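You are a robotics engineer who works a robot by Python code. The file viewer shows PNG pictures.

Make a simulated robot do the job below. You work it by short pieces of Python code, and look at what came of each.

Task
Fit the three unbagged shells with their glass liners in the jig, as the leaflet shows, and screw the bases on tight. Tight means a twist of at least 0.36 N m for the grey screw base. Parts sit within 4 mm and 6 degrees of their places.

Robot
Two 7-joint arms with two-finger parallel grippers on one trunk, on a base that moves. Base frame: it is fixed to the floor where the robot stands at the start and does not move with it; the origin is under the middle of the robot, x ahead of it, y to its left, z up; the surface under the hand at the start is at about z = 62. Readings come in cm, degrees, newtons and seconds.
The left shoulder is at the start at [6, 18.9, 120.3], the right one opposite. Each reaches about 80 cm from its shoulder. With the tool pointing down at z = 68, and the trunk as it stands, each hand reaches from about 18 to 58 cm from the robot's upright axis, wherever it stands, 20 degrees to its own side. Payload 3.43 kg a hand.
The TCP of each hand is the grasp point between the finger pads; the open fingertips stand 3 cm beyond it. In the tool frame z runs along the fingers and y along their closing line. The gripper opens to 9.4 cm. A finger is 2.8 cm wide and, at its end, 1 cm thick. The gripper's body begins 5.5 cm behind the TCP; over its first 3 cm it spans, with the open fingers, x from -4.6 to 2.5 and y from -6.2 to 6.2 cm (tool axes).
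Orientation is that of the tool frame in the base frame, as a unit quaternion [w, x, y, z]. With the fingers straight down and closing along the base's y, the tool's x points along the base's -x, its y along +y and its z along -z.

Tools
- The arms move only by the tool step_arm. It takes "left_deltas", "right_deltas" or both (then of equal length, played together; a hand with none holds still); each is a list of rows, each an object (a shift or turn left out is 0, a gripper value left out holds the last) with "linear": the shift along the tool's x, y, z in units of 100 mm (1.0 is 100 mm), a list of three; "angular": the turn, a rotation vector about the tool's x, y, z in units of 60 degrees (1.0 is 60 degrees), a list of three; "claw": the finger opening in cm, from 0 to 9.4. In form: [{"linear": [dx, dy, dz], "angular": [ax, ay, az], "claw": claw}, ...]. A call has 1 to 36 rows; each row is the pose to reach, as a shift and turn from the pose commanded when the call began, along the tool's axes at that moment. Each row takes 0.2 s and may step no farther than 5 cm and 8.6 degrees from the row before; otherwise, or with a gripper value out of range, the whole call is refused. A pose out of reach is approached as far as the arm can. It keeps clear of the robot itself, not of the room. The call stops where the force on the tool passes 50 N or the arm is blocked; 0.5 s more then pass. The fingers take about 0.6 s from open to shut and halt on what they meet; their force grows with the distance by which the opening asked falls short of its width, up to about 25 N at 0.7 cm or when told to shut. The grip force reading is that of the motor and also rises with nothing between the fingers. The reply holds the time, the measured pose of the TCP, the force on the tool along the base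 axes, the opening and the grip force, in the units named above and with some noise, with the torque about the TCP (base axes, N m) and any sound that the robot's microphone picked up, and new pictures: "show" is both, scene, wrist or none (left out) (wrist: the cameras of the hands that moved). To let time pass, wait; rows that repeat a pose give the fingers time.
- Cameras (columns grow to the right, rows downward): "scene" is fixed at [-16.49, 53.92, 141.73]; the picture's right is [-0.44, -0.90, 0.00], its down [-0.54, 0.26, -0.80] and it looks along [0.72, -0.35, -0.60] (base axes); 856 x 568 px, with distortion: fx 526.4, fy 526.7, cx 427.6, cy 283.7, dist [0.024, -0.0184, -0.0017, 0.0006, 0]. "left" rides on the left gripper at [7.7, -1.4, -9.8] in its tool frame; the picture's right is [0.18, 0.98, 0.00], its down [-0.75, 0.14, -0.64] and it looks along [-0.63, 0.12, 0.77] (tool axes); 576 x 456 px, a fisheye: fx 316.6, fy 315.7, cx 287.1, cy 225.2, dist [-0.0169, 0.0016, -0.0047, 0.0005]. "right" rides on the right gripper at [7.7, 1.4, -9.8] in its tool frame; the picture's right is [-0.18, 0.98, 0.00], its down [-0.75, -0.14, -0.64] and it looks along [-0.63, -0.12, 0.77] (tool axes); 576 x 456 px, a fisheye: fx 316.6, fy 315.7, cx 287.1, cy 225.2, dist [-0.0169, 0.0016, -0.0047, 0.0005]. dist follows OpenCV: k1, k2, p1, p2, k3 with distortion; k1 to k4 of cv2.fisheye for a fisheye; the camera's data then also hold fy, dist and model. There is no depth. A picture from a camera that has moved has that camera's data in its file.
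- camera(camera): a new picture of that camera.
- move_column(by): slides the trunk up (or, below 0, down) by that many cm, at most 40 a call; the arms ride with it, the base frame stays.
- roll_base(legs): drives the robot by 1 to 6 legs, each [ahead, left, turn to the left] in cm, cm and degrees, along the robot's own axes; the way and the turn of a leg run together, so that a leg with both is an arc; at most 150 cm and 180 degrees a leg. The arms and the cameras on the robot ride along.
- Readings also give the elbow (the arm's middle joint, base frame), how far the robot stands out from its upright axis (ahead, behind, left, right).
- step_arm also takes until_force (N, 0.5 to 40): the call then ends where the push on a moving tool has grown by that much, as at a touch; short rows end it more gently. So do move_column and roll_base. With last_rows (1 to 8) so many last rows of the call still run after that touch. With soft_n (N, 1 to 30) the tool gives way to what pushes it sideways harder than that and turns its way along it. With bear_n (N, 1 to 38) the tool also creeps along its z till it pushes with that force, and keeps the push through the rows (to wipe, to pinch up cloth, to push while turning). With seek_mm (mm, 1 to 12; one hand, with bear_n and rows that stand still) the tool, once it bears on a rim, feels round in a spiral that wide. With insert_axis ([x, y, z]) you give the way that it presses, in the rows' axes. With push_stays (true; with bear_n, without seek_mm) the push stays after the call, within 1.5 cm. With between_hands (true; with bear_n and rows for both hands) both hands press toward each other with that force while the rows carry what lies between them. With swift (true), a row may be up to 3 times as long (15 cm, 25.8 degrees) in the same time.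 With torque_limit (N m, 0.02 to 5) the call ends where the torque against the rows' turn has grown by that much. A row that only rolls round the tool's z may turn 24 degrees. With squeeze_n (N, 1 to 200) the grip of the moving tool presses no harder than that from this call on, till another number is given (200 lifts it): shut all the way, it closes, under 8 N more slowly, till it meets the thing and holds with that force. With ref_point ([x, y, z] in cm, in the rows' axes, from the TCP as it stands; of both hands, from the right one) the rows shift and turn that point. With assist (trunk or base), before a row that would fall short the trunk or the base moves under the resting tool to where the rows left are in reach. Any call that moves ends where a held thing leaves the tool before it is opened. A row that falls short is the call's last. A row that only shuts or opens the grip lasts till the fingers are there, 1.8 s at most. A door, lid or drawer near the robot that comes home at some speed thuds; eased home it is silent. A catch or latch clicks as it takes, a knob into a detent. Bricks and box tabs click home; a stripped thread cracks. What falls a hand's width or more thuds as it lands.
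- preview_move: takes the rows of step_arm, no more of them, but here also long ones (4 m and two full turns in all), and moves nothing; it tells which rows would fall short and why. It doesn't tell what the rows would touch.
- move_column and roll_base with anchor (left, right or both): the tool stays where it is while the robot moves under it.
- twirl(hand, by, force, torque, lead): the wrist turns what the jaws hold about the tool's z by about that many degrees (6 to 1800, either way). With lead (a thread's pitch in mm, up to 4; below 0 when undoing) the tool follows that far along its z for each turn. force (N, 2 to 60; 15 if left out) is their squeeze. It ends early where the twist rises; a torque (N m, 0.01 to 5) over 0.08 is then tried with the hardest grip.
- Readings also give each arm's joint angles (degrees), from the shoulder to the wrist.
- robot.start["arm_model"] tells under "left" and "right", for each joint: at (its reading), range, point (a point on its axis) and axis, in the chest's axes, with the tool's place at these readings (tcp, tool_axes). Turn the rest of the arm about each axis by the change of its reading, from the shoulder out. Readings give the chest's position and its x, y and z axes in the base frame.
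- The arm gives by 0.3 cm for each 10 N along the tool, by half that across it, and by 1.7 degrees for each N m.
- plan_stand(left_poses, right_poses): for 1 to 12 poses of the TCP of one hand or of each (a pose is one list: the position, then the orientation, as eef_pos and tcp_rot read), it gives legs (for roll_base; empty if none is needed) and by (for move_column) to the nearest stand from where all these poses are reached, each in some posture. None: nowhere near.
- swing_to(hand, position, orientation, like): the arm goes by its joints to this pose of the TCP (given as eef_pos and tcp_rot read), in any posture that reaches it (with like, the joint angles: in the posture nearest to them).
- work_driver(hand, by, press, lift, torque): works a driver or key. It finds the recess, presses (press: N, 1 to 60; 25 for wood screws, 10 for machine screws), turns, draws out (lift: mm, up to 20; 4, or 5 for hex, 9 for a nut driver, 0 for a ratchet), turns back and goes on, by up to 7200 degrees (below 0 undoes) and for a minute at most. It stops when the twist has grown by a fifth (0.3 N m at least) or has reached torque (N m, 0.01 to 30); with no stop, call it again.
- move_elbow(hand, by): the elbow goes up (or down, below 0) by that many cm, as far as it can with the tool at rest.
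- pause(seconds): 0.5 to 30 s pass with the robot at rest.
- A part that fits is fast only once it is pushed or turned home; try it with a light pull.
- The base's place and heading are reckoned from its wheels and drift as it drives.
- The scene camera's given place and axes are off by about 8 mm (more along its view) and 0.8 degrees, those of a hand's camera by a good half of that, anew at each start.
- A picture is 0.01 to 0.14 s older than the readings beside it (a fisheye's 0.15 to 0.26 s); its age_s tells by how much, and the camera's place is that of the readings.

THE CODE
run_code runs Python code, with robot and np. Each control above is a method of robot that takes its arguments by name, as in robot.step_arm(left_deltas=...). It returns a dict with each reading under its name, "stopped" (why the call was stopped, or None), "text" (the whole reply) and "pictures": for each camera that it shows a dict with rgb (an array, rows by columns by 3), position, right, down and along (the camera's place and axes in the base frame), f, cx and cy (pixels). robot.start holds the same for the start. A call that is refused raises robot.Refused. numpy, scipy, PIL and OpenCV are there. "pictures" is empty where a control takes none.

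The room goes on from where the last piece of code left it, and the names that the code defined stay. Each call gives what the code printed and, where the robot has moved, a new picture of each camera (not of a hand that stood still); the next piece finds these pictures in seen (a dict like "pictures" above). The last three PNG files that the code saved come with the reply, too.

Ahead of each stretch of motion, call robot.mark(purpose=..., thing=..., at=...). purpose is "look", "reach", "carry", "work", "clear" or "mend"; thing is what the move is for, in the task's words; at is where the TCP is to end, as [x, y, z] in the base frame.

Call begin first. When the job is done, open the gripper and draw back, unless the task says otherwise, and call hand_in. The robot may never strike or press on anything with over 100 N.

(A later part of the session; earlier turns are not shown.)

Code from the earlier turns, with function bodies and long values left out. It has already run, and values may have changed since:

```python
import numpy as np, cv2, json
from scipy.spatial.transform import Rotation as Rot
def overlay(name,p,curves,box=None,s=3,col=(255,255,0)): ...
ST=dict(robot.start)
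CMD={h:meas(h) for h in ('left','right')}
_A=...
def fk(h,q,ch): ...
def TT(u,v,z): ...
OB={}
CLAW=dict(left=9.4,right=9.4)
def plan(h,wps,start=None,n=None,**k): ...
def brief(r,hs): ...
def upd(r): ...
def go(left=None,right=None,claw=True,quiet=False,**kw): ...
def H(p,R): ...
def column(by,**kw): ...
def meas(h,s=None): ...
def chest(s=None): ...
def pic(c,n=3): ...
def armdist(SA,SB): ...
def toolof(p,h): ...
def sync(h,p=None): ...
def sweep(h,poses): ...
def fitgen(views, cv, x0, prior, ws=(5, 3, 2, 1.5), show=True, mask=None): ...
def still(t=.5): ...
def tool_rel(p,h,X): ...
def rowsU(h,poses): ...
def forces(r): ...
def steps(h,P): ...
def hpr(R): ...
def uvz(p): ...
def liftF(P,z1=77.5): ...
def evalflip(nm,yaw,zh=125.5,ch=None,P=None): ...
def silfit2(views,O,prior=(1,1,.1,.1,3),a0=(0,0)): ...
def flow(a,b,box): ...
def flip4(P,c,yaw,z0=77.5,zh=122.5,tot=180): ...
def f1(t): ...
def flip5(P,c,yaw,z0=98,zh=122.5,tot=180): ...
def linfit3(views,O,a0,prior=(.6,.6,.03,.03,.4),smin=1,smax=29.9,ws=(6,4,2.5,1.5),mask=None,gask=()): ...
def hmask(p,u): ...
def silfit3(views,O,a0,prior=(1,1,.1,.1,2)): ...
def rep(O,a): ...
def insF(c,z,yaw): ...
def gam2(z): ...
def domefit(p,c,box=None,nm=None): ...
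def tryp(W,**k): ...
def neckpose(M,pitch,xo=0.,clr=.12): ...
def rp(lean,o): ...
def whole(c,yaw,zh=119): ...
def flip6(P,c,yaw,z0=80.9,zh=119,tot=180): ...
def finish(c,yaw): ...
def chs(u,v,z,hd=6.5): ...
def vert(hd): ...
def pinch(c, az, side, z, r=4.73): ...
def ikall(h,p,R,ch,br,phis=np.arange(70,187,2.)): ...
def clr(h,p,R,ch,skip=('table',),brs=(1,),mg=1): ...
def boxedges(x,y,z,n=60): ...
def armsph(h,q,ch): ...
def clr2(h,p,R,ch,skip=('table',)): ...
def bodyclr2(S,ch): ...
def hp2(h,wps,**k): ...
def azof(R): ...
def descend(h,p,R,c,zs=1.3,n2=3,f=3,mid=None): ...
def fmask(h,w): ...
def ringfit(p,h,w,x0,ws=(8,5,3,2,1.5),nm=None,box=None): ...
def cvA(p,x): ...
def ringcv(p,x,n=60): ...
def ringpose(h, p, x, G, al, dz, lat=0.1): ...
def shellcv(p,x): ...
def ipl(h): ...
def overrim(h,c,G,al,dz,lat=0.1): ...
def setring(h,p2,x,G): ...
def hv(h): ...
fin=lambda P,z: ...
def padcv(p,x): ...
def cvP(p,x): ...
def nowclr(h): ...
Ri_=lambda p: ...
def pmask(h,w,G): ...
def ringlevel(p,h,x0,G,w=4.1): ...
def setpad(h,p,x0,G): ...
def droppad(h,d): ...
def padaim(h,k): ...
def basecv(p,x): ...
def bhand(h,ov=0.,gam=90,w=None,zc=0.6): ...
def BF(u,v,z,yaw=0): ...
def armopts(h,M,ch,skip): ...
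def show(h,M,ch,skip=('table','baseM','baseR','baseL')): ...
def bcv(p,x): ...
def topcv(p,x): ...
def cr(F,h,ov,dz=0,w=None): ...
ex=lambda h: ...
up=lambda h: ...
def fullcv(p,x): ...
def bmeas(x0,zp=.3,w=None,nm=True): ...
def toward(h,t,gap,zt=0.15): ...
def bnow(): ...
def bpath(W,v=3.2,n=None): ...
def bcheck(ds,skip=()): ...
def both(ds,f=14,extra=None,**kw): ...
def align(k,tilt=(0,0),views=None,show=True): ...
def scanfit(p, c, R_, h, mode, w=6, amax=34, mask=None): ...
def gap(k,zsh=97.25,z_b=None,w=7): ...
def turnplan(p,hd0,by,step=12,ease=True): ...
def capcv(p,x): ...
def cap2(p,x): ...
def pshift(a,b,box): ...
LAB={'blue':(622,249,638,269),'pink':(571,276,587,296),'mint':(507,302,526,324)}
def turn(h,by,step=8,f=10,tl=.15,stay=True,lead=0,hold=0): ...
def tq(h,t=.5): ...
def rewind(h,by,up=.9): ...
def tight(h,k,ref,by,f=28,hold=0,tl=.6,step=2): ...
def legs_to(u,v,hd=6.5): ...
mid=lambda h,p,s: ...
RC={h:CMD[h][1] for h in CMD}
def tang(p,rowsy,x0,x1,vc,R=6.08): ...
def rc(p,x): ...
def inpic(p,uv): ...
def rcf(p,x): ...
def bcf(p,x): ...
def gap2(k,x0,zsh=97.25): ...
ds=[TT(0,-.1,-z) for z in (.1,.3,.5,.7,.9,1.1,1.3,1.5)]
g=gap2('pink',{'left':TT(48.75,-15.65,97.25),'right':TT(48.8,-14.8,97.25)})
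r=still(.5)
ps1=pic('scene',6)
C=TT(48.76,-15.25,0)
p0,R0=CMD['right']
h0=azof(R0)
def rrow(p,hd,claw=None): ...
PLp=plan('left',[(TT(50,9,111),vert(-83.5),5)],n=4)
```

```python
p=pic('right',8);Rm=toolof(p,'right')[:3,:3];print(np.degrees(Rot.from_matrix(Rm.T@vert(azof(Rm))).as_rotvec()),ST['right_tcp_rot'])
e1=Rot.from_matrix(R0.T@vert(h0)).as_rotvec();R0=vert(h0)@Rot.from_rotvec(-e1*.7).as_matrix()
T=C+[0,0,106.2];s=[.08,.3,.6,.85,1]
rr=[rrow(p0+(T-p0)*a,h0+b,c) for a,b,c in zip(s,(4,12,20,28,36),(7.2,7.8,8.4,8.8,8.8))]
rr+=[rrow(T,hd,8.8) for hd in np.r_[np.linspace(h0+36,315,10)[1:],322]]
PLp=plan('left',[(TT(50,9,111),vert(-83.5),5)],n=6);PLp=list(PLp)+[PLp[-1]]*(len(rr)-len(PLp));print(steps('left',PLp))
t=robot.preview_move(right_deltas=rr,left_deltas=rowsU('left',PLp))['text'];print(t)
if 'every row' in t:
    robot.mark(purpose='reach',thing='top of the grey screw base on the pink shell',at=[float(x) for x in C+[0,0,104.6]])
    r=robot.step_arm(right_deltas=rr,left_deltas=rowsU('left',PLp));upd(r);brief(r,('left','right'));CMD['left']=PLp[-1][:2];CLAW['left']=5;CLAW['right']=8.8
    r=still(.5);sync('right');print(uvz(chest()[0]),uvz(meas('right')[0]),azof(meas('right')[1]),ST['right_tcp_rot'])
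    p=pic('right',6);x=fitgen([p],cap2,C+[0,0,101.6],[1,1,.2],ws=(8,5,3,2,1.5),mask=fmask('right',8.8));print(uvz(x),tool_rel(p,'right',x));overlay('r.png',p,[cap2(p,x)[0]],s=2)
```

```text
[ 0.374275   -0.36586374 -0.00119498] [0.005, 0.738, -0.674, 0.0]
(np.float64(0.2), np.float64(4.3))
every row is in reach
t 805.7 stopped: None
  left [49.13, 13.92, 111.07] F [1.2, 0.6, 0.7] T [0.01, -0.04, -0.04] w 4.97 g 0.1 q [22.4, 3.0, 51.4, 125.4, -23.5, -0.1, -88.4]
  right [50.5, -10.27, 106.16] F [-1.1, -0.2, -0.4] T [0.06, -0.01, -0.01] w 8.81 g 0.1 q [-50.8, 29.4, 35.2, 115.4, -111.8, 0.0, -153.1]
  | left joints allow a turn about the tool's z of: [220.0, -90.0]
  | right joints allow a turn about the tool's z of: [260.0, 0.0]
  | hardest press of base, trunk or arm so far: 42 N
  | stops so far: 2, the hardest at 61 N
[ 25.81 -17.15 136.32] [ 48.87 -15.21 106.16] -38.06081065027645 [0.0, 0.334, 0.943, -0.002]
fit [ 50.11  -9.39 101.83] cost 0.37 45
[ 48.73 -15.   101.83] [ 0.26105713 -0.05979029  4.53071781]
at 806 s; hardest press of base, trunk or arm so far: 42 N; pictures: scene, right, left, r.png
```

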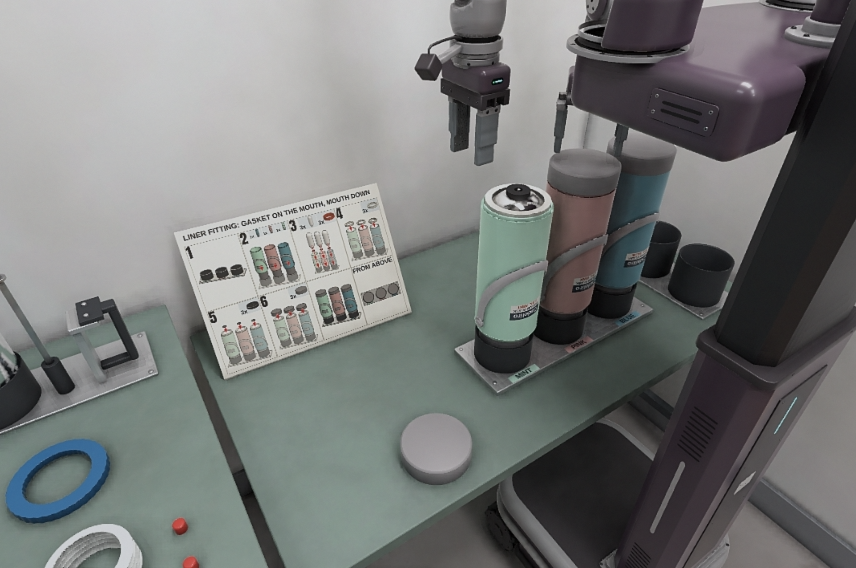

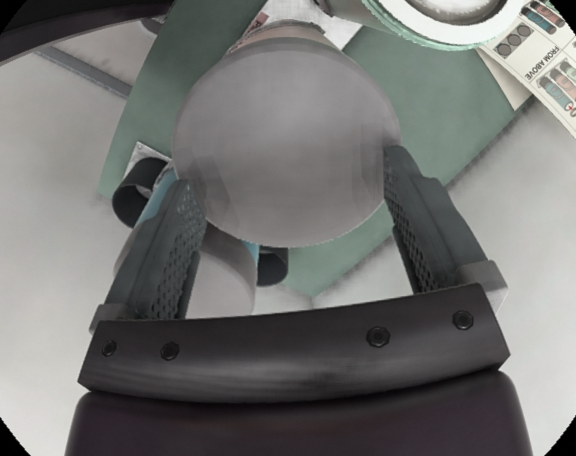

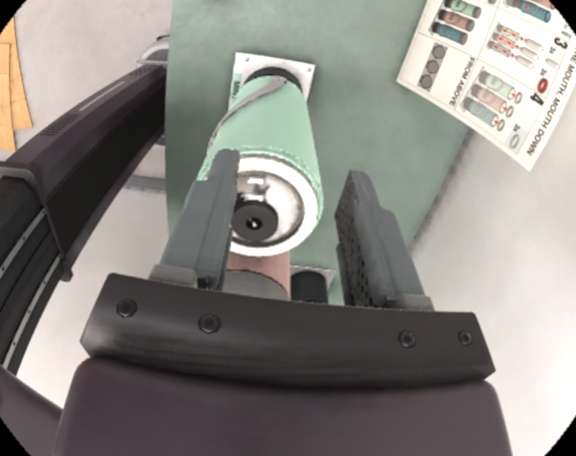

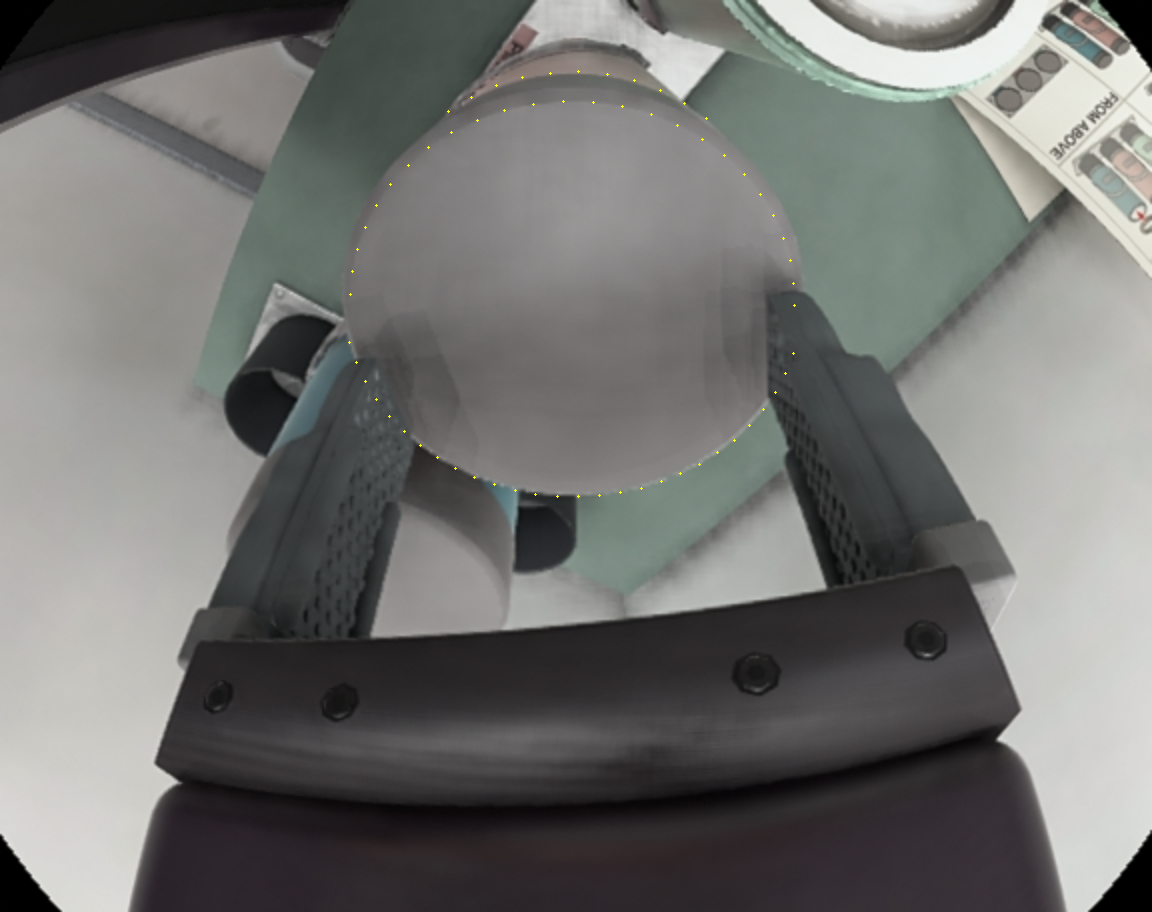

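```python
r=column(3,anchor='both');print([l for l in r['text'].split('\n') if 'allow' in l])
r=still(.5);p=pic('right',6);x=fitgen([p],cap2,C+[0,0,101.65],[1,1,.05],ws=(8,5,3,2,1.5),mask=fmask('right',8.8));t=tool_rel(p,'right',x);print(uvz(x),t,ST['right_tcp_rot'])
```

```text
t 808.1 stopped: None
  left [49.24, 13.8, 110.99] F [0.2, 0.9, 0.4] T [0.0, -0.02, 0.01] w 4.97 g 0.0 q [22.3, 2.8, 51.8, 125.1, -23.5, -0.1, -88.3]
  right [50.53, -10.25, 106.13] F [-0.1, -0.1, -1.0] T [0.03, 0.01, 0.01] w 8.81 g 0.0 q [-50.7, 29.2, 36.1, 114.9, -111.8, 0.0, -153.1]
  | right hand out of reach, approached as far as the arm can: row 1
  | hardest press of base, trunk or arm so far: 42 N
  | stops so far: 2, the hardest at 61 N
[27.73, -14.41, 136.32]
[]
fit [ 50.18  -9.45 101.81] cost 0.62 44
[ 48.79 -15.07 101.81] [ 0.27232519 -0.01623355  4.45616539] [0.0, 0.334, 0.943, -0.002]
at 809 s; hardest press of base, trunk or arm so far: 42 N; pictures: scene
```

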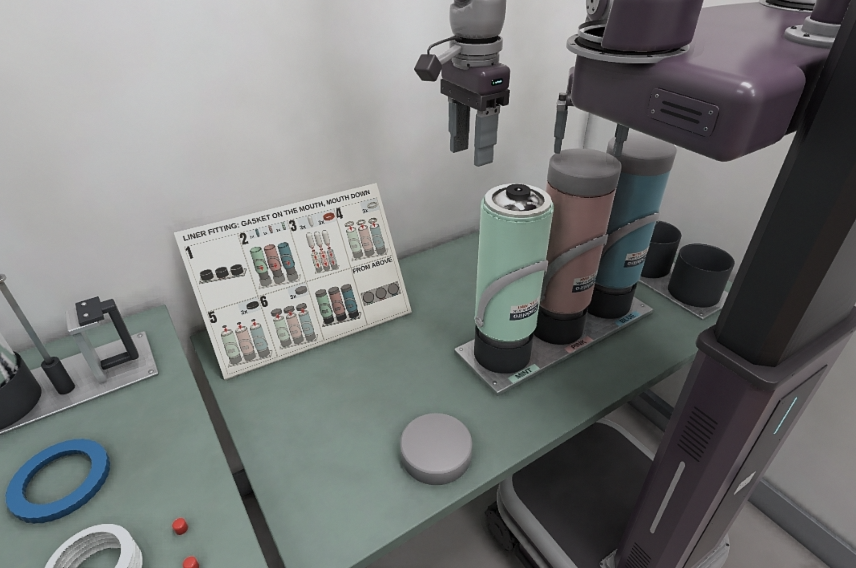

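```python
r=column(3)
rr=[{'linear':[.015*a,-.003*a,z/10]} for a,z in ((.4,1.2),(.9,2.8),(1,3.7))]
print(robot.preview_move(right_deltas=rr+[{'linear':[.015,-.003,.45],'angular':[0,0,a/60]} for a in np.linspace(0,590,8)])['text'])
r=robot.step_arm(right_deltas=rr);upd(r);brief(r,['right']);print(r['chest position'])
r=robot.step_arm(right_deltas=[{'linear':[0,0,z/10]} for z in (.25,.5,.7,.9,1.1,1.3)],until_force=3);upd(r);brief(r,['right']);sync('right');print(r['chest position'])
```

```text
t 809.7 stopped: None
  left [49.21, 13.89, 113.92] F [0.8, -0.5, 0.0] T [0.02, 0.03, 0.0] w 4.97 g 0.1 q [22.3, 3.2, 50.6, 125.9, -24.1, -0.1, -87.7]
  right [50.67, -10.29, 109.14] F [-1.3, 0.8, 0.5] T [0.0, -0.01, -0.01] w 8.81 g 0.0 q [-50.7, 29.5, 35.0, 115.6, -111.8, 0.0, -153.2]
  | hardest press of base, trunk or arm so far: 42 N
  | stops so far: 2, the hardest at 61 N
[27.71, -14.51, 139.08]
Traceback (most recent call last):
  File "code444", line 3, in <module>
    print(robot.preview_move(right_deltas=rr+[{'linear':[.015,-.003,.45],'angular':[0,0,a/60]} for a in np.linspace(0,590,8)])['text'])
          ~~~~~~~~~~~~~~~~~~^^^^^^^^^^^^^^^^^^^^^^^^^^^^^^^^^^^^^^^^^^^^^^^^^^^^^^^^^^^^^^^^^^^^^^^^^^^^^^^^^^^^^^^^^^^^^^^^^^
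Refused: 7.023809523809524 is not a number from -6.66667 to 6.66667
at 810 s; hardest press of base, trunk or arm so far: 42 N; pictures: scene, right, left
```

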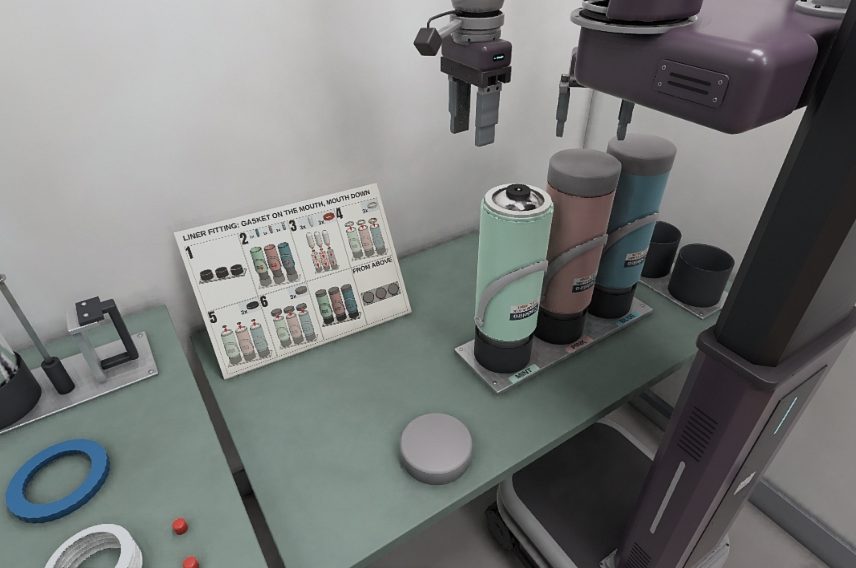

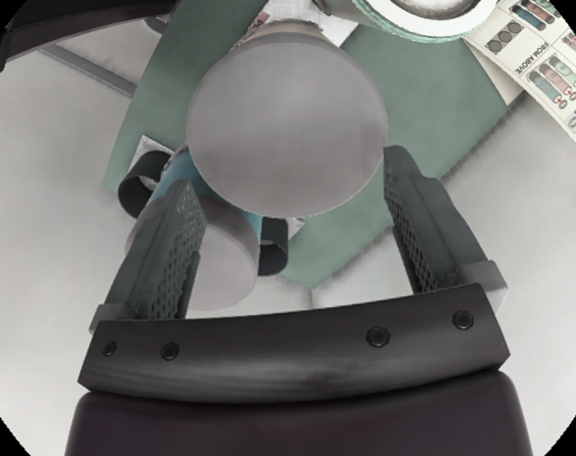

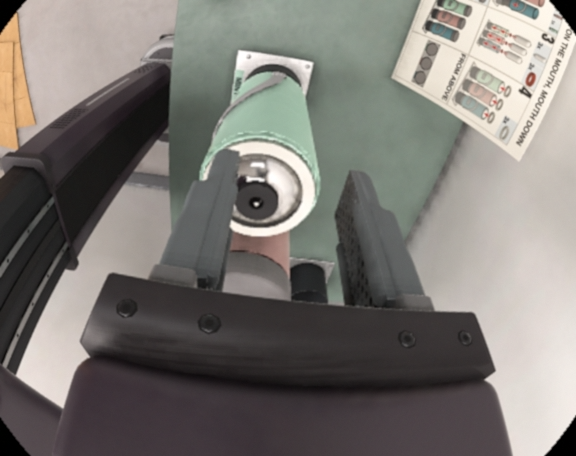

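```python
p=pic('right',6);x=fitgen([p],cap2,C+[0,0,101.65],[1,1,.05],ws=(8,5,3,2,1.5),mask=fmask('right',8.8));t=tool_rel(p,'right',x);print(uvz(x),t)
dx,dy=np.clip(t[0]-.1,-.3,.35)/10,np.clip(t[1],-.2,.2)/10
rr=[{'linear':[float(dx*a),float(dy*a),z/10]} for a,z in ((.4,1.2),(.9,2.8),(1,3.7))]
tx=robot.preview_move(right_deltas=rr+[{'linear':[float(dx),float(dy),.45],'angular':[0,0,a/60]} for a in np.linspace(0,396,8)])['text'];print(tx)
if 'every row' in tx:
    r=robot.step_arm(right_deltas=rr);upd(r);brief(r,['right']);print(r['chest position'])
    r=robot.step_arm(right_deltas=[{'linear':[0,0,z/10]} for z in (.25,.5,.7,.9,1.1,1.3)],until_force=3);upd(r);brief(r,['right']);sync('right');print(r['chest position'])
    p=pic('right',6);x=fitgen([p],cap2,C+[0,0,101.65],[1,1,.05],ws=(8,5,3,2,1.5),mask=fmask('right',8.8));t=tool_rel(p,'right',x);print(uvz(x),t)
```

```text
fit [ 50.15  -9.48 101.82] cost 0.65 57
[ 48.76 -15.09 101.82] [ 0.3031467  -0.03556962  7.39547192]
every row is in reach
t 810.7 stopped: None
  right [50.28, -10.3, 105.38] F [0.1, -0.3, -0.6] T [0.02, 0.01, -0.02] w 8.81 g 0.0 q [-51.3, 27.2, 51.5, 101.4, -111.7, 0.0, -152.7]
  | right joints allow a turn about the tool's z of: [360.0, -70.0]
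  | hardest press of base, trunk or arm so far: 42 N
  | stops so far: 2, the hardest at 61 N
[27.69, -14.53, 139.08]
t 812.2 stopped: stopped in row 5 (right hand): the force on the tool changed by as much as was asked; the commanded pose now lies on the row's line, as far along as the tool got
  right [50.28, -10.1, 104.6] F [0.4, 0.4, -0.4] T [0.0, 0.04, -0.01] w 8.81 g 0.0 q [-51.3, 27.6, 53.5, 99.0, -111.7, 0.0, -152.6]
  | right joints allow a turn about the tool's z of: [360.0, -70.0]
  | hardest press of base, trunk or arm so far: 42 N
  | stops so far: 2, the hardest at 61 N
  | stopped in row 5 (right hand): the force on the tool changed by as much as was asked; the commanded pose now lies on the row's line, as far along as the tool got
[27.71, -14.51, 139.07]
fit [ 50.18  -9.43 101.76] cost 0.53 37
[ 48.79 -15.05 101.76] [-0.0277166  -0.02046273  3.03081225]
at 812 s; hardest press of base, trunk or arm so far: 42 N; pictures: scene, right
```

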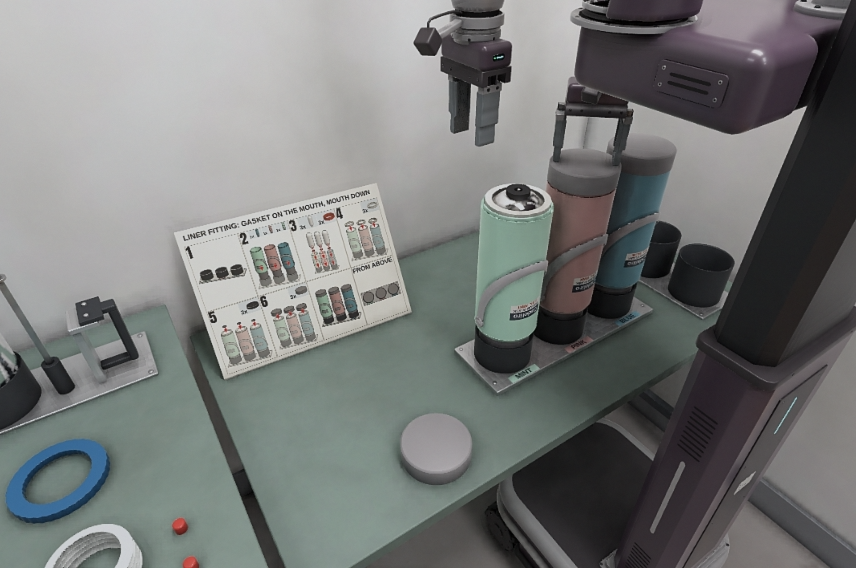

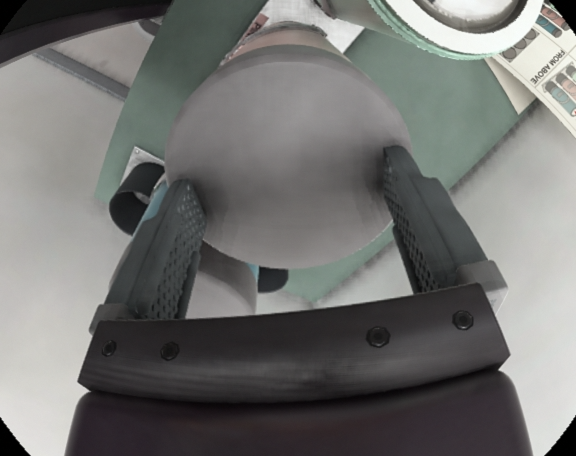

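```python
robot.mark(purpose='work',thing='screw the grey base onto the pink shell',at=[float(x) for x in C+[0,0,104.1]])
r=turn('right',180,step=10,f=10,tl=.15,hold=2);p=pic('scene',6);print(pshift(ps1,p,LAB['pink']),azof(meas('right')[1]),r['chest position'])
```

```text
t 816.7 stopped: None
  right [50.28, -10.24, 104.37] F [-1.1, 1.7, 9.2] T [-0.02, 0.07, 0.07] w 8.81 g 0.0 q [-51.2, 27.2, 54.8, 98.0, -24.5, -0.2, -60.1]
  | right joints allow a turn about the tool's z of: [360.0, -250.0]
  | hardest press of base, trunk or arm so far: 42 N
  | stops so far: 2, the hardest at 61 N
turned 179.8
(array([-0.14, -0.08]), np.float32(0.01)) 142.15506404798612 [27.81, -14.42, 139.16]
at 817 s; hardest press of base, trunk or arm so far: 42 N; pictures: scene, right
```

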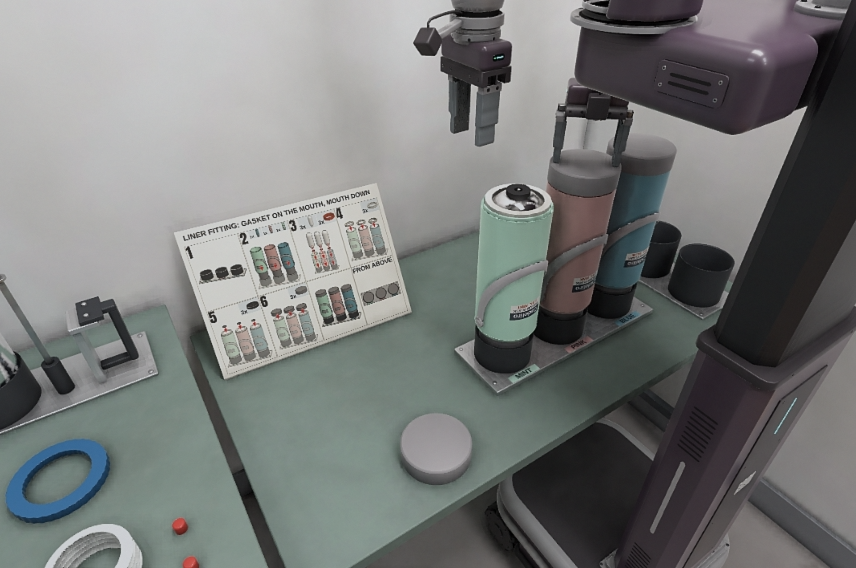

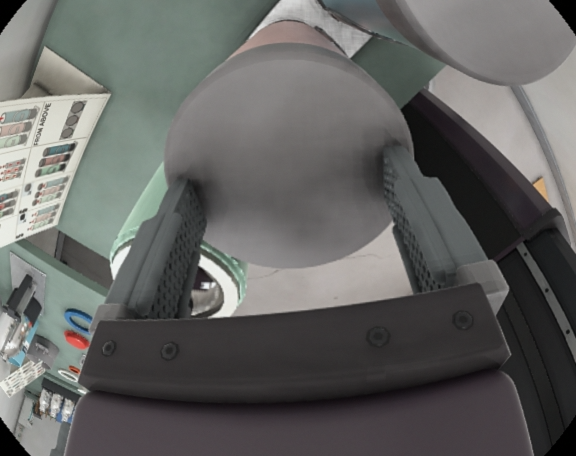

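```python
r=turn('right',300,step=12,f=34,tl=.2,hold=2);p=pic('scene',6);print(pshift(ps1,p,LAB['pink']),azof(meas('right')[1]),r['chest position'])
```

```text
t 822.8 stopped: None
  right [50.17, -10.27, 104.12] F [-0.4, 0.6, 33.3] T [-0.21, 0.12, 0.02] w 8.81 g 0.0 q [-51.2, 27.4, 55.7, 96.9, 121.0, 0.0, 94.4]
  | right joints allow a turn about the tool's z of: [120.0, -360.0]
  | hardest press of base, trunk or arm so far: 42 N
  | stops so far: 2, the hardest at 61 N
turned 300.2
(array([-0.26, -0.  ]), np.float32(0.03)) -158.07500817470526 [27.51, -14.47, 139.09]
at 823 s; hardest press of base, trunk or arm so far: 42 N; pictures: scene, right
```

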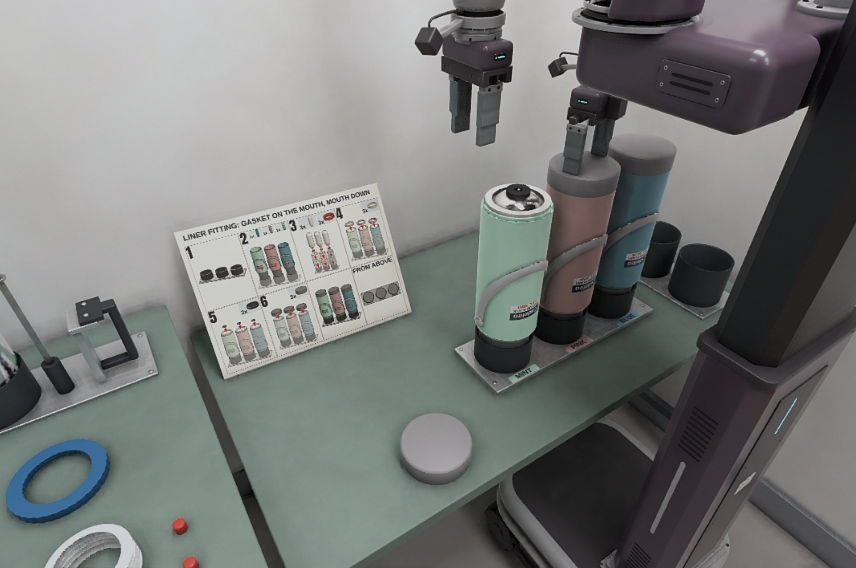

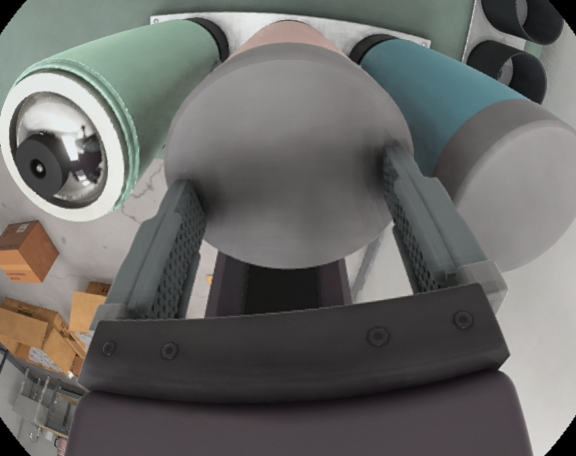

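```python
r,s=tight('right','pink',ps1,80,f=37,tl=.45,step=5);print([l for l in r['text'].split('\n') if 'allow' in l],r['right_joint angles'])
```

```text
stopped None F [0.1, 1.9, 37.2] T [-0.17, 0.33, 0.18] hd 122.3 z 104.08 label (array([-0.19,  0.07]), np.float32(0.02)) []
["right joints allow a turn about the tool's z of: [40.0, -360.0]"] [-51.2, 27.5, 55.6, 96.8, 160.1, 0.1, 135.0]
at 826 s; hardest press of base, trunk or arm so far: 42 N; pictures: scene, right
```

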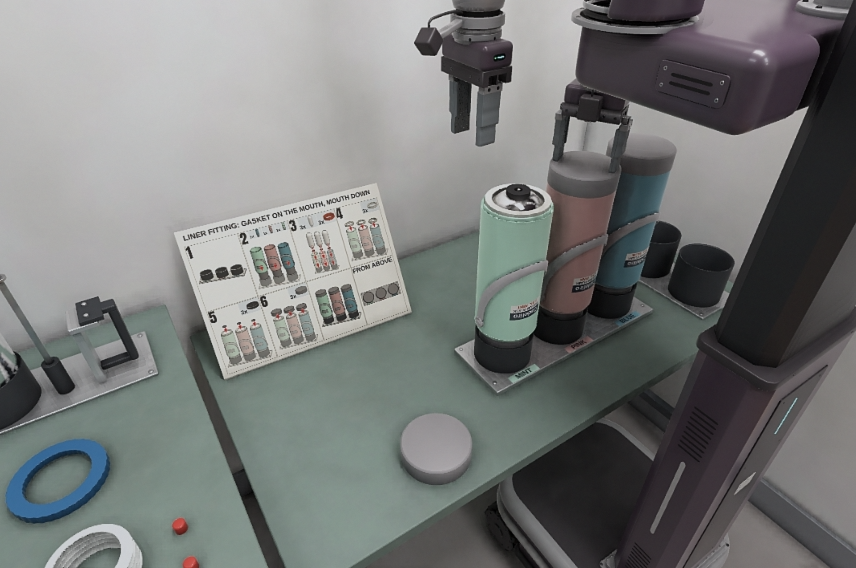

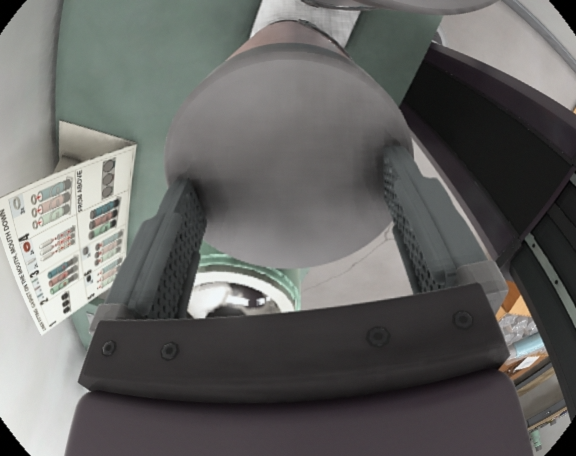

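```python
rr=[{'linear':[0,0,.022*min(1,(k+1)/3)],'angular':[0,0,a/60]} for k,a in enumerate(np.arange(4,41,4.))]
print(robot.preview_move(right_deltas=rr)['text'])
r=robot.step_arm(right_deltas=rr,torque_limit=.44);upd(r);sync('right');p=pic('scene',6)
print(r['stopped'],r['right_wrist_force'],r['right_torque'],round(azof(meas('right')[1]),1),r['right_eef_pos'],pshift(ps1,p,LAB['pink']),r['right_joint angles']);print([l for l in r['text'].split('\n') if not l.startswith(('left','right_','chest','trunk','robot','stands'))])
```

```text
every row is in reach
stopped in row 10 (right hand): the torque grew by the amount asked; the commanded pose is now the measured one [-1.5, -0.7, 2.9] [0.02, 0.03, 0.09] 86.2 [50.38, -10.18, 104.07] (array([-0.99,  0.33]), np.float32(0.06)) [-51.2, 27.2, 55.8, 97.0, 163.8, -0.2, 167.6]
['clock: 829.8', "right joints allow a turn about the tool's z of: [0.0, -360.0]", 'hardest press of base, trunk or arm so far: 42 N', 'stops so far: 2, the hardest at 61 N', 'stopped in row 10 (right hand): the torque grew by the amount asked; the commanded pose is now the measured one']
at 830 s; hardest press of base, trunk or arm so far: 42 N; pictures: scene, right
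```

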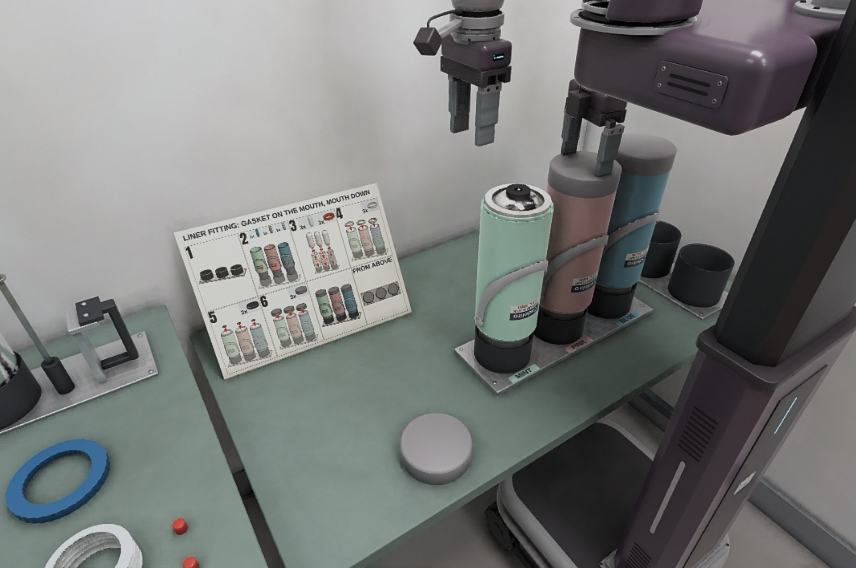

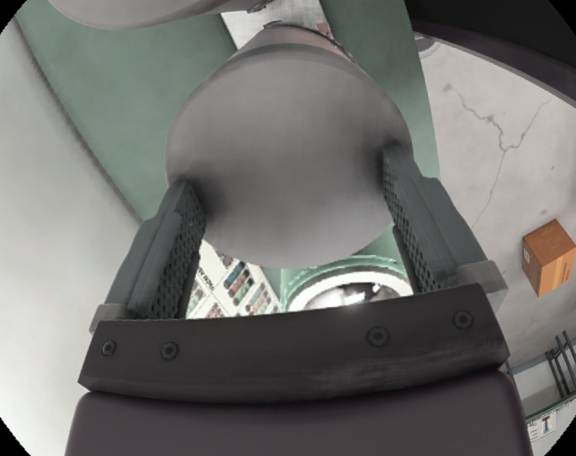

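```python
OB['pinkD']=[(*TT(48.75,-15.2,0)[:2],6.15,97.5,101.3)]
p_,R_,pts,axs=fk('right',np.array(ST['right_joint angles']),chest());print([uvz(a) for a in pts],uvz(chest()[0]));print(_A['right'][5])
FL=BF(36.7,23.8,62);FM=BF(48.7,-.35,98);FH=BF(48.7,-.35,104.5)
for u0,v0 in [(10,10),(13,10),(13,14),(16,10),(16,14),(13,6),(16,6)]:
    print('--',u0,v0)
    for z in (112,120): print('  pick',z,[show(h,H(*cr(FL,h,0)[:2]),chs(u0,v0,z)) for h in ('left','right')])
    for z in (124,132): print('  place',z,[show(h,H(*cr(FH,h,0)[:2]),chs(u0,v0,z),skip=('table','baseL','mintD','mintJ')) for h in ('left','right')])
    o=[]
    for z in (124,130,136):
        m,Q,ph=ikall('right',TT(48.7,-.35,104.3),vert(0),chs(u0,v0,z),1,np.arange(120,200,2.));ok=m>2
        o.append((z,float(np.abs(Q[ok,5]).min().round(1)) if ok.any() else None))
    print('  screw min|j6|',o)
```

```text
[array([ 31.57, -36.13, 129.1 ]), array([ 31.57, -36.11, 139.1 ]), array([ 36.13, -30.45, 153.22]), array([ 46.31, -17.88, 151.7 ]), array([ 48.5 , -15.19, 143.05]), array([ 48.51, -15.21, 124.65]), array([ 48.51, -15.24, 117.65])] [ 25.81 -17.23 139.04]
[[-129.  129.]
 [ -18.  155.]
 [ -26.   95.]
 [   2.  147.]
 [-164.  164.]
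 [-115.   55.]
 [-172.  172.]]
-- 10 10
  pick 112 ['l none', 'r phi 159..180 j2 43..65 clr 9.7..9.7 self 3.5 hand 6.5/19.4']
  pick 120 ['l none', 'r phi 159..180 j2 69..84 clr 9.7..9.7 self -0.2 hand 6.5/26.5']
  place 124 ['l phi 129..141 j2 2..23 clr 21.0..21.0 self 13.2 hand 16.5/19.4', 'r phi 135..150 j2 -13..16 clr 15.7..15.7 self 11.0 hand 12.3/19.4']
  place 132 ['l phi 129..153 j2 3..36 clr 21.0..21.0 self 13.4 hand 16.5/19.4', 'r phi 141..165 j2 -11..33 clr 15.7..15.7 self 11.9 hand 12.3/19.4']
  screw min|j6| [(124, 22.0), (130, 14.0), (136, 6.0)]
-- 13 10
  pick 112 ['l none', 'r phi 162..180 j2 40..57 clr 9.7..9.7 self 2.5 hand 6.5/18.0']
  pick 120 ['l none', 'r phi 159..180 j2 67..77 clr 9.7..9.7 self -2.1 hand 6.5/25.4']
  place 124 ['l phi 129..147 j2 -6..33 clr 21.0..21.0 self 11.7 hand 16.5/16.4', 'r phi 141..156 j2 -14..24 clr 15.7..15.7 self 10.7 hand 12.3/16.4']
  place 132 ['l phi 135..159 j2 -1..42 clr 21.0..21.0 self 12.5 hand 16.5/16.4', 'r phi 147..171 j2 -14..36 clr 15.7..15.7 self 11.2 hand 12.3/16.4']
  screw min|j6| [(124, 18.0), (130, 8.0), (136, 0.0)]
-- 13 14
  pick 112 ['l none', 'r phi 171..180 j2 38..47 clr 9.7..9.7 self 4.4 hand 6.5/18.0']
  pick 120 ['l none', 'r phi 165..180 j2 62..68 clr 9.7..9.7 self -1.2 hand 6.5/25.4']
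  place 124 ['l phi 129..141 j2 2..24 clr 21.0..21.0 self 12.7 hand 16.5/16.4', 'r phi 141..156 j2 -14..24 clr 15.7..15.7 self 10.7 hand 12.3/16.4']
  place 132 ['l phi 129..153 j2 4..36 clr 21.0..21.0 self 12.9 hand 16.5/16.4', 'r phi 147..171 j2 -13..36 clr 15.7..15.7 self 11.3 hand 12.3/16.4']
  screw min|j6| [(124, 18.0), (130, 6.0), (136, 0.0)]
-- 16 10
  pick 112 ['l none', 'r phi 168..180 j2 40..52 clr 9.7..9.7 self 1.6 hand 6.5/17.0']
  pick 120 ['l none', 'r phi 162..180 j2 64..72 clr 9.7..9.7 self -3.4 hand 6.5/22.4']
  place 124 ['l phi 129..150 j2 -15..30 clr 21.0..21.0 self 10.7 hand 16.5/13.4', 'r phi 147..159 j2 -13..17 clr 15.7..15.7 self 10.7 hand 12.3/13.4']
  place 132 ['l phi 138..162 j2 -6..35 clr 21.0..21.0 self 11.6 hand 16.5/13.4', 'r phi 153..174 j2 -15..26 clr 15.7..15.7 self 10.8 hand 12.3/13.4']
  screw min|j6| [(124, 14.0), (130, 4.0), (136, 0.0)]
-- 16 14
  pick 112 ['l none', 'r phi 174..180 j2 36..42 clr 9.7..9.7 self 2.6 hand 6.5/17.0']
  pick 120 ['l none', 'r phi 171..180 j2 60..64 clr 9.7..9.7 self -1.7 hand 6.5/22.4']
  place 124 ['l phi 129..144 j2 -5..21 clr 21.0..21.0 self 11.5 hand 16.5/13.4', 'r phi 147..159 j2 -12..18 clr 15.7..15.7 self 10.7 hand 12.3/13.4']
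  place 132 ['l phi 135..159 j2 0..48 clr 21.0..21.0 self 12.2 hand 16.5/13.4', 'r phi 153..174 j2 -15..26 clr 15.7..15.7 self 10.9 hand 12.3/13.4']
  screw min|j6| [(124, 14.0), (130, 2.0), (136, 0.0)]
-- 13 6
  pick 112 ['l none', 'r phi 153..180 j2 46..74 clr 9.4..9.7 self 0.5 hand 6.5/18.0']
  pick 120 ['l none', 'r phi 156..180 j2 72..97 clr 9.5..9.7 self -2.3 hand 6.5/25.4']
  place 124 ['l phi 129..150 j2 -14..32 clr 21.0..21.0 self 10.8 hand 16.5/16.4', 'r phi 141..153 j2 -12..13 clr 15.7..15.7 self 11.0 hand 12.3/16.4']
  place 132 ['l phi 138..162 j2 -6..36 clr 21.0..21.0 self 12.0 hand 16.5/16.4', 'r phi 147..168 j2 -12..27 clr 15.7..15.7 self 11.5 hand 12.3/16.4']
  screw min|j6| [(124, 20.0), (130, 10.0), (136, 2.0)]
-- 16 6
  pick 112 ['l none', 'r phi 159..180 j2 44..65 clr 9.3..9.7 self 0.2 hand 6.5/17.0']
  pick 120 ['l none', 'r phi 159..180 j2 69..85 clr 9.3..9.7 self -3.4 hand 6.5/22.4']
  place 124 ['l phi 135..153 j2 -15..28 clr 21.0..21.0 self 10.7 hand 16.5/13.4', 'r phi 147..159 j2 -11..22 clr 15.7..15.7 self 11.0 hand 12.3/13.4']
  place 132 ['l phi 141..165 j2 -12..30 clr 21.0..21.0 self 11.1 hand 16.5/13.4', 'r phi 153..174 j2 -13..29 clr 15.7..15.7 self 11.2 hand 12.3/13.4']
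  screw min|j6| [(124, 16.0), (130, 6.0), (136, 0.0)]
at 830 s; hardest press of base, trunk or arm so far: 42 N; pictures: none, as the robot has not moved
```

```python
for u0,v0 in [(2,12),(2,18),(5,8),(5,12),(5,16),(7,8),(7,12),(0,18)]:
    for z in (106,112,118): print(u0,v0,z,[show(h,H(*cr(FL,h,0)[:2]),chs(u0,v0,z)) for h in ('left','right')])
for h in ('left','right'):
    m,Q,ph=ikall(h,*cr(FL,h,0)[:2],chs(5,12,112),1,np.arange(120,200,6.));print(h);print(np.c_[ph,m,Q].round(0))
```

```text
2 12 106 ['l phi 168..180 j2 23..39 clr 19.2..19.2 self 13.9 hand 13.0/19.5', 'r phi 147..174 j2 34..69 clr 9.7..9.7 self 7.5 hand 6.5/19.5']
2 12 112 ['l phi 168..180 j2 38..49 clr 19.2..19.2 self 10.1 hand 13.0/23.6', 'r phi 147..174 j2 52..74 clr 9.7..9.7 self 3.7 hand 6.5/23.6']
2 12 118 ['l phi 165..180 j2 57..64 clr 19.2..19.2 self 6.1 hand 13.0/28.4', 'r phi 153..174 j2 70..89 clr 9.7..9.7 self 3.6 hand 6.5/28.4']
2 18 106 ['l phi 165..180 j2 22..41 clr 19.2..19.2 self 13.0 hand 13.0/19.5', 'r phi 156..180 j2 28..63 clr 9.7..9.7 self 10.4 hand 6.5/19.5']
2 18 112 ['l phi 168..180 j2 39..51 clr 19.2..19.2 self 10.2 hand 13.0/23.6', 'r phi 156..180 j2 45..69 clr 9.7..9.7 self 6.2 hand 6.5/23.6']
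2 18 118 ['l phi 165..180 j2 57..65 clr 19.2..19.2 self 6.3 hand 13.0/28.4', 'r phi 156..180 j2 64..82 clr 9.7..9.7 self 3.9 hand 6.5/28.4']
5 8 106 ['l phi 171..180 j2 18..29 clr 19.2..19.2 self 12.9 hand 13.0/17.2', 'r phi 147..171 j2 36..62 clr 9.7..9.7 self 6.6 hand 6.5/17.2']
5 8 112 ['l phi 174..180 j2 35..41 clr 19.2..19.2 self 10.4 hand 13.0/21.8', 'r phi 147..174 j2 53..79 clr 9.7..9.7 self 2.4 hand 6.5/21.8']
5 8 118 ['l phi 174..180 j2 54..57 clr 19.2..19.2 self 7.4 hand 13.0/26.9', 'r phi 150..174 j2 71..98 clr 9.7..9.7 self 1.4 hand 6.5/26.9']
5 12 106 ['l phi 174..180 j2 20..28 clr 19.2..19.2 self 13.7 hand 13.0/17.2', 'r phi 153..177 j2 30..61 clr 9.7..9.7 self 8.3 hand 6.5/17.2']
5 12 112 ['l phi 174..180 j2 35..40 clr 19.2..19.2 self 10.4 hand 13.0/21.8', 'r phi 153..180 j2 47..78 clr 9.7..9.7 self 4.0 hand 6.5/21.8']
5 12 118 ['l phi 174..180 j2 53..57 clr 19.2..19.2 self 7.4 hand 13.0/26.9', 'r phi 156..180 j2 66..94 clr 9.7..9.7 self 2.6 hand 6.5/26.9']
5 16 106 ['l phi 171..180 j2 18..29 clr 19.2..19.2 self 12.9 hand 13.0/17.2', 'r phi 159..180 j2 26..54 clr 9.7..9.7 self 10.0 hand 6.5/17.2']
5 16 112 ['l phi 174..180 j2 35..41 clr 19.2..19.2 self 10.4 hand 13.0/21.8', 'r phi 159..180 j2 42..62 clr 9.7..9.7 self 5.7 hand 6.5/21.8']
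5 16 118 ['l phi 174..180 j2 54..57 clr 19.2..19.2 self 7.4 hand 13.0/26.9', 'r phi 159..180 j2 62..75 clr 9.7..9.7 self 3.0 hand 6.5/26.9']
7 8 106 ['l phi 177..180 j2 19..23 clr 19.2..19.2 self 12.4 hand 13.0/15.8', 'r phi 150..174 j2 33..62 clr 9.7..9.7 self 6.8 hand 6.5/15.8']
7 8 112 ['l phi 180..180 j2 36..36 clr 19.2..19.2 self 11.2 hand 13.0/20.7', 'r phi 150..177 j2 50..79 clr 9.7..9.7 self 2.3 hand 6.5/20.7']
7 8 118 ['l phi 177..180 j2 52..54 clr 19.2..19.2 self 7.1 hand 13.0/26.1', 'r phi 153..174 j2 69..83 clr 9.7..9.7 self 0.9 hand 6.5/26.1']
7 12 106 ['l phi 177..180 j2 18..22 clr 19.2..19.2 self 12.4 hand 13.0/15.8', 'r phi 156..180 j2 27..61 clr 9.7..9.7 self 8.2 hand 6.5/15.8']
7 12 112 ['l phi 180..180 j2 35..35 clr 19.2..19.2 self 11.2 hand 13.0/20.7', 'r phi 156..180 j2 44..67 clr 9.7..9.7 self 3.9 hand 6.5/20.7']
7 12 118 ['l phi 177..180 j2 52..53 clr 19.2..19.2 self 7.1 hand 13.0/26.1', 'r phi 156..180 j2 64..81 clr 9.7..9.7 self 1.3 hand 6.5/26.1']
0 18 106 ['l phi 162..180 j2 25..49 clr 19.2..19.2 self 13.0 hand 13.0/21.1', 'r phi 153..177 j2 31..65 clr 9.7..9.7 self 10.3 hand 6.5/21.1']
0 18 112 ['l phi 162..180 j2 41..58 clr 19.2..19.2 self 9.2 hand 13.0/25.0', 'r phi 150..177 j2 48..71 clr 9.7..9.7 self 5.2 hand 6.5/25.0']
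0 18 118 ['l phi 159..180 j2 60..71 clr 19.2..19.2 self 5.5 hand 13.0/29.6', 'r phi 153..177 j2 67..85 clr 9.7..9.7 self 4.4 hand 6.5/29.6']
left
[[ 120.  -99.   -0.  115.  110. -105.   -0.   60.  -90.]
 [ 126.  -99.   -0.  104.  120.  -98.   -0.   54.  -90.]
 [ 132.  -99.   -0.   90.  128.  -86.   -0.   48.  -90.]
 [ 138.  -99.   -0.   73.  133.  -68.   -0.   42.  -90.]
 [ 144.  -47.   -0.   55.  134.  -45.   -0.   36.  -90.]
 [ 150.  -35.   -0.   41.  130.  -22.   -0.   30.  -90.]
 [ 156.  -29.   -0.   33.  124.   -1.   -0.   24.  -90.]
 [ 162.  -20.   -0.   30.  115.   17.   -0.   18.  -90.]
 [ 168.   -9.   -0.   31.  104.   32.   -0.   12.  -90.]
 [ 174.    2.   -0.   35.   93.   46.   -0.    6.  -90.]
 [ 180.   16.   -0.   41.   79.   60.   -0.    0.  -90.]
 [ 186.  -16.   -0.   48.   64.   74. -180.    6.   90.]
 [ 192.  -16.   -0.   58.   45.   88. -180.   12.   90.]
 [ 198.  -16.   -0.   73.   19.  106. -180.   18.   90.]]
right
[[120. -99. -43.  91.  98. -69.   0.  60. -47.]
 [126. -99. -43.  80. 104. -58.   0.  54. -47.]
 [132. -45. -43.  69. 106. -43.   0.  48. -47.]
 [138. -29. -43.  60. 105. -27.   0.  42. -47.]
 [144. -12. -43.  53. 102. -10.   0.  36. -47.]
 [150.   0. -43.  49.  95.   7.   0.  30. -47.]
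 [156.   9. -43.  48.  86.  23.   0.  24. -47.]
 [162.  21. -43.  50.  74.  39.   0.  18. -47.]
 [168.  36. -43.  54.  59.  55.   0.  12. -47.]
 [174.  49. -43.  62.  40.  72.   0.   6. -47.]
 [180.  19. -43.  78.   7.  95.   0.   0. -47.]
 [186. -99. -43.  88. -12. 110. 180.   6. 133.]
 [192. -99. -43.  88. -12. 116. 180.  12. 133.]
 [198. -99. -43.  89. -12. 121. 180.  18. 133.]]
at 830 s; hardest press of base, trunk or arm so far: 42 N; pictures: none, as the robot has not moved
```

```python
r=still(.5);sync('right');sync('left');p0,R0=CMD['right'];h0=azof(R0);print(h0,np.degrees(Rot.from_matrix(R0.T@vert(h0)).as_rotvec()),uvz(p0),uvz(chest()[0]))
c=uvz(chest()[0]);off=np.array([c[0]-2,c[1]-15])
TR=TT(36.7+off[0],23.8-7.9+off[1],108);TL=TT(36.7+off[0],23.8+7.9+off[1],108);print(uvz(TR),uvz(TL))
def zrow(p,a,claw): return {'linear':[float(x) for x in R0.T@(p-p0)/10],'angular':[0,0,float(a/60)],'claw':claw}
tot=-(96.5-(h0-360))
rr=[zrow(p0+[0,0,1.2],0,8.8)]+[zrow(p0+(TR-p0)*np.array([a,a,b]),g,cl) for a,b,g,cl in ((.1,.6,-5,8.4),(.35,.85,-13,7.6),(.65,1,-21,6.8),(.9,1,-29,6),(1,1,-37,5.4))]
rr+=[zrow(TR,a,5) for a in np.r_[np.linspace(-37,tot+10,16)[1:],tot]]
PLp=plan('left',[(TL,vert(-83.5),5)],n=6);PLp=[(CMD['left'][0],CMD['left'][1],5)]*(len(rr)-6)+list(PLp)
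print([round(h0-360-x['angular'][2]*60) for x in rr])
PRp=[(p0+R0@np.array(x['linear'])*10,R0@Rot.from_rotvec(np.radians(np.array(x['angular'])*60)).as_matrix(),x['claw']) for x in rr]
print(armdist(sweep('left',PLp),sweep('right',PRp)))
t=robot.preview_move(right_deltas=rr,left_deltas=rowsU('left',PLp))['text'];print(t)
```

```text
85.75578210306216 [-0.0073418  -0.16197811  0.00001038] [ 48.86 -15.07 104.02] [ 25.91 -17.19 138.98]
[ 60.61 -16.29 108.  ] [ 60.61  -0.49 108.  ]
[-274, -269, -261, -253, -245, -237, -216, -194, -172, -151, -129, -108, -86, -65, -43, -21, 0, 22, 43, 65, 86, 96]
6.642707471133237
right hand would fall short: row 4, 5, 6, 7, 8, 9, 10, 11, 12, 13, 14, 15, 16, 17, 18, 19, 20, 21, 22 (row 4: joint 5 at its end (1 is at the shoulder); short by 0.5 cm and 1.0 degrees; another posture of the arm reaches the last pose; with assist the robot looks for a place from which the rows are in reach)
at 830 s; hardest press of base, trunk or arm so far: 42 N; pictures: scene
```

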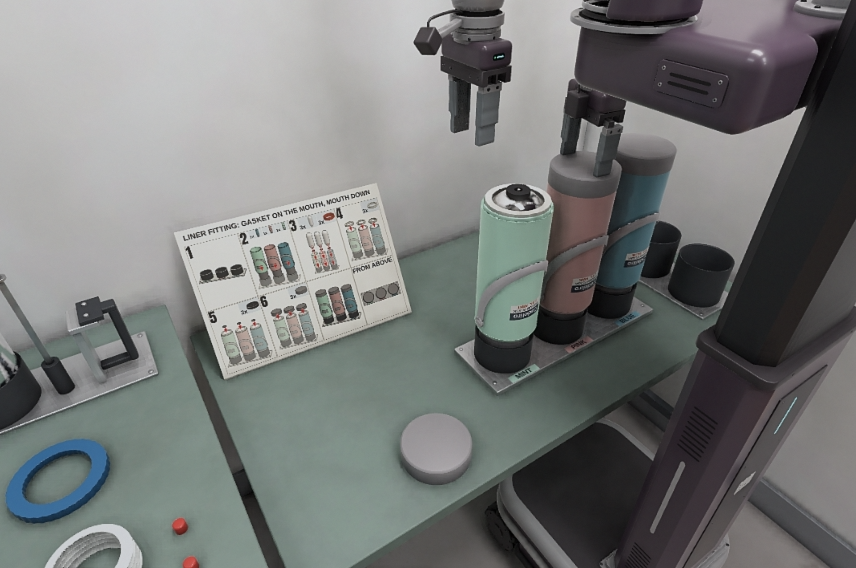

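```python
U=p0+[0,0,1.3]
rr=[zrow(U,0,8.8)]+[zrow(U,a,cl) for a,cl in zip(np.r_[-12,np.linspace(-12,tot+36,15)[1:]],np.linspace(8.8,6,15))]
rr+=[zrow(U+(TR-U)*np.array([a,a,b]),tot+g,cl) for a,b,g,cl in ((.1,.3,28,5.6),(.35,.7,20,5.3),(.65,.95,12,5),(.9,1,5,5),(1,1,0,5))]
PLp=plan('left',[(TL,vert(-83.5),5)],n=6);PLp=[(CMD['left'][0],CMD['left'][1],5)]*(len(rr)-6)+list(PLp)
PRp=[(p0+R0@np.array(x['linear'])*10,R0@Rot.from_rotvec(np.radians(np.array(x['angular'])*60)).as_matrix(),x['claw']) for x in rr]
print(armdist(sweep('left',PLp),sweep('right',PRp)))
t=robot.preview_move(right_deltas=rr,left_deltas=rowsU('left',PLp))['text'];print(t)
if 'every row' in t:
    robot.mark(purpose='reach',thing='grey screw base for the mint shell',at=[float(x) for x in TT(36.7,16.9,65.6)])
    r=robot.step_arm(right_deltas=rr,left_deltas=rowsU('left',PLp));upd(r);brief(r,('left','right'));CLAW['left']=CLAW['right']=5;sync('left');sync('right')
    print(uvz(chest()[0]),uvz(meas('left')[0]),uvz(meas('right')[0]),azof(meas('right')[1]))
```

```text
6.77478803450065
every row is in reach
t 835.7 stopped: None
  left [60.86, 5.56, 108.0] F [1.2, -0.5, 0.0] T [-0.01, 0.01, 0.02] w 4.97 g 0.1 q [-4.1, 32.6, 36.9, 109.0, -9.4, 1.5, -76.5]
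  right [62.15, -10.26, 107.99] F [-0.5, -0.2, -1.1] T [0.01, -0.02, 0.01] w 5.03 g 0.1 q [-34.8, 41.8, 25.9, 102.0, -0.1, 10.5, -55.2]
  | left joints allow a turn about the tool's z of: [250.0, -360.0]
  | right joints allow a turn about the tool's z of: [220.0, -110.0]
  | hardest press of base, trunk or arm so far: 42 N
  | stops so far: 2, the hardest at 61 N
[ 26.   -17.33 139.78] [ 60.72  -0.47 108.  ] [ 60.47 -16.34 107.99] 96.53757329873827
at 836 s; hardest press of base, trunk or arm so far: 42 N; pictures: scene, right, left
```

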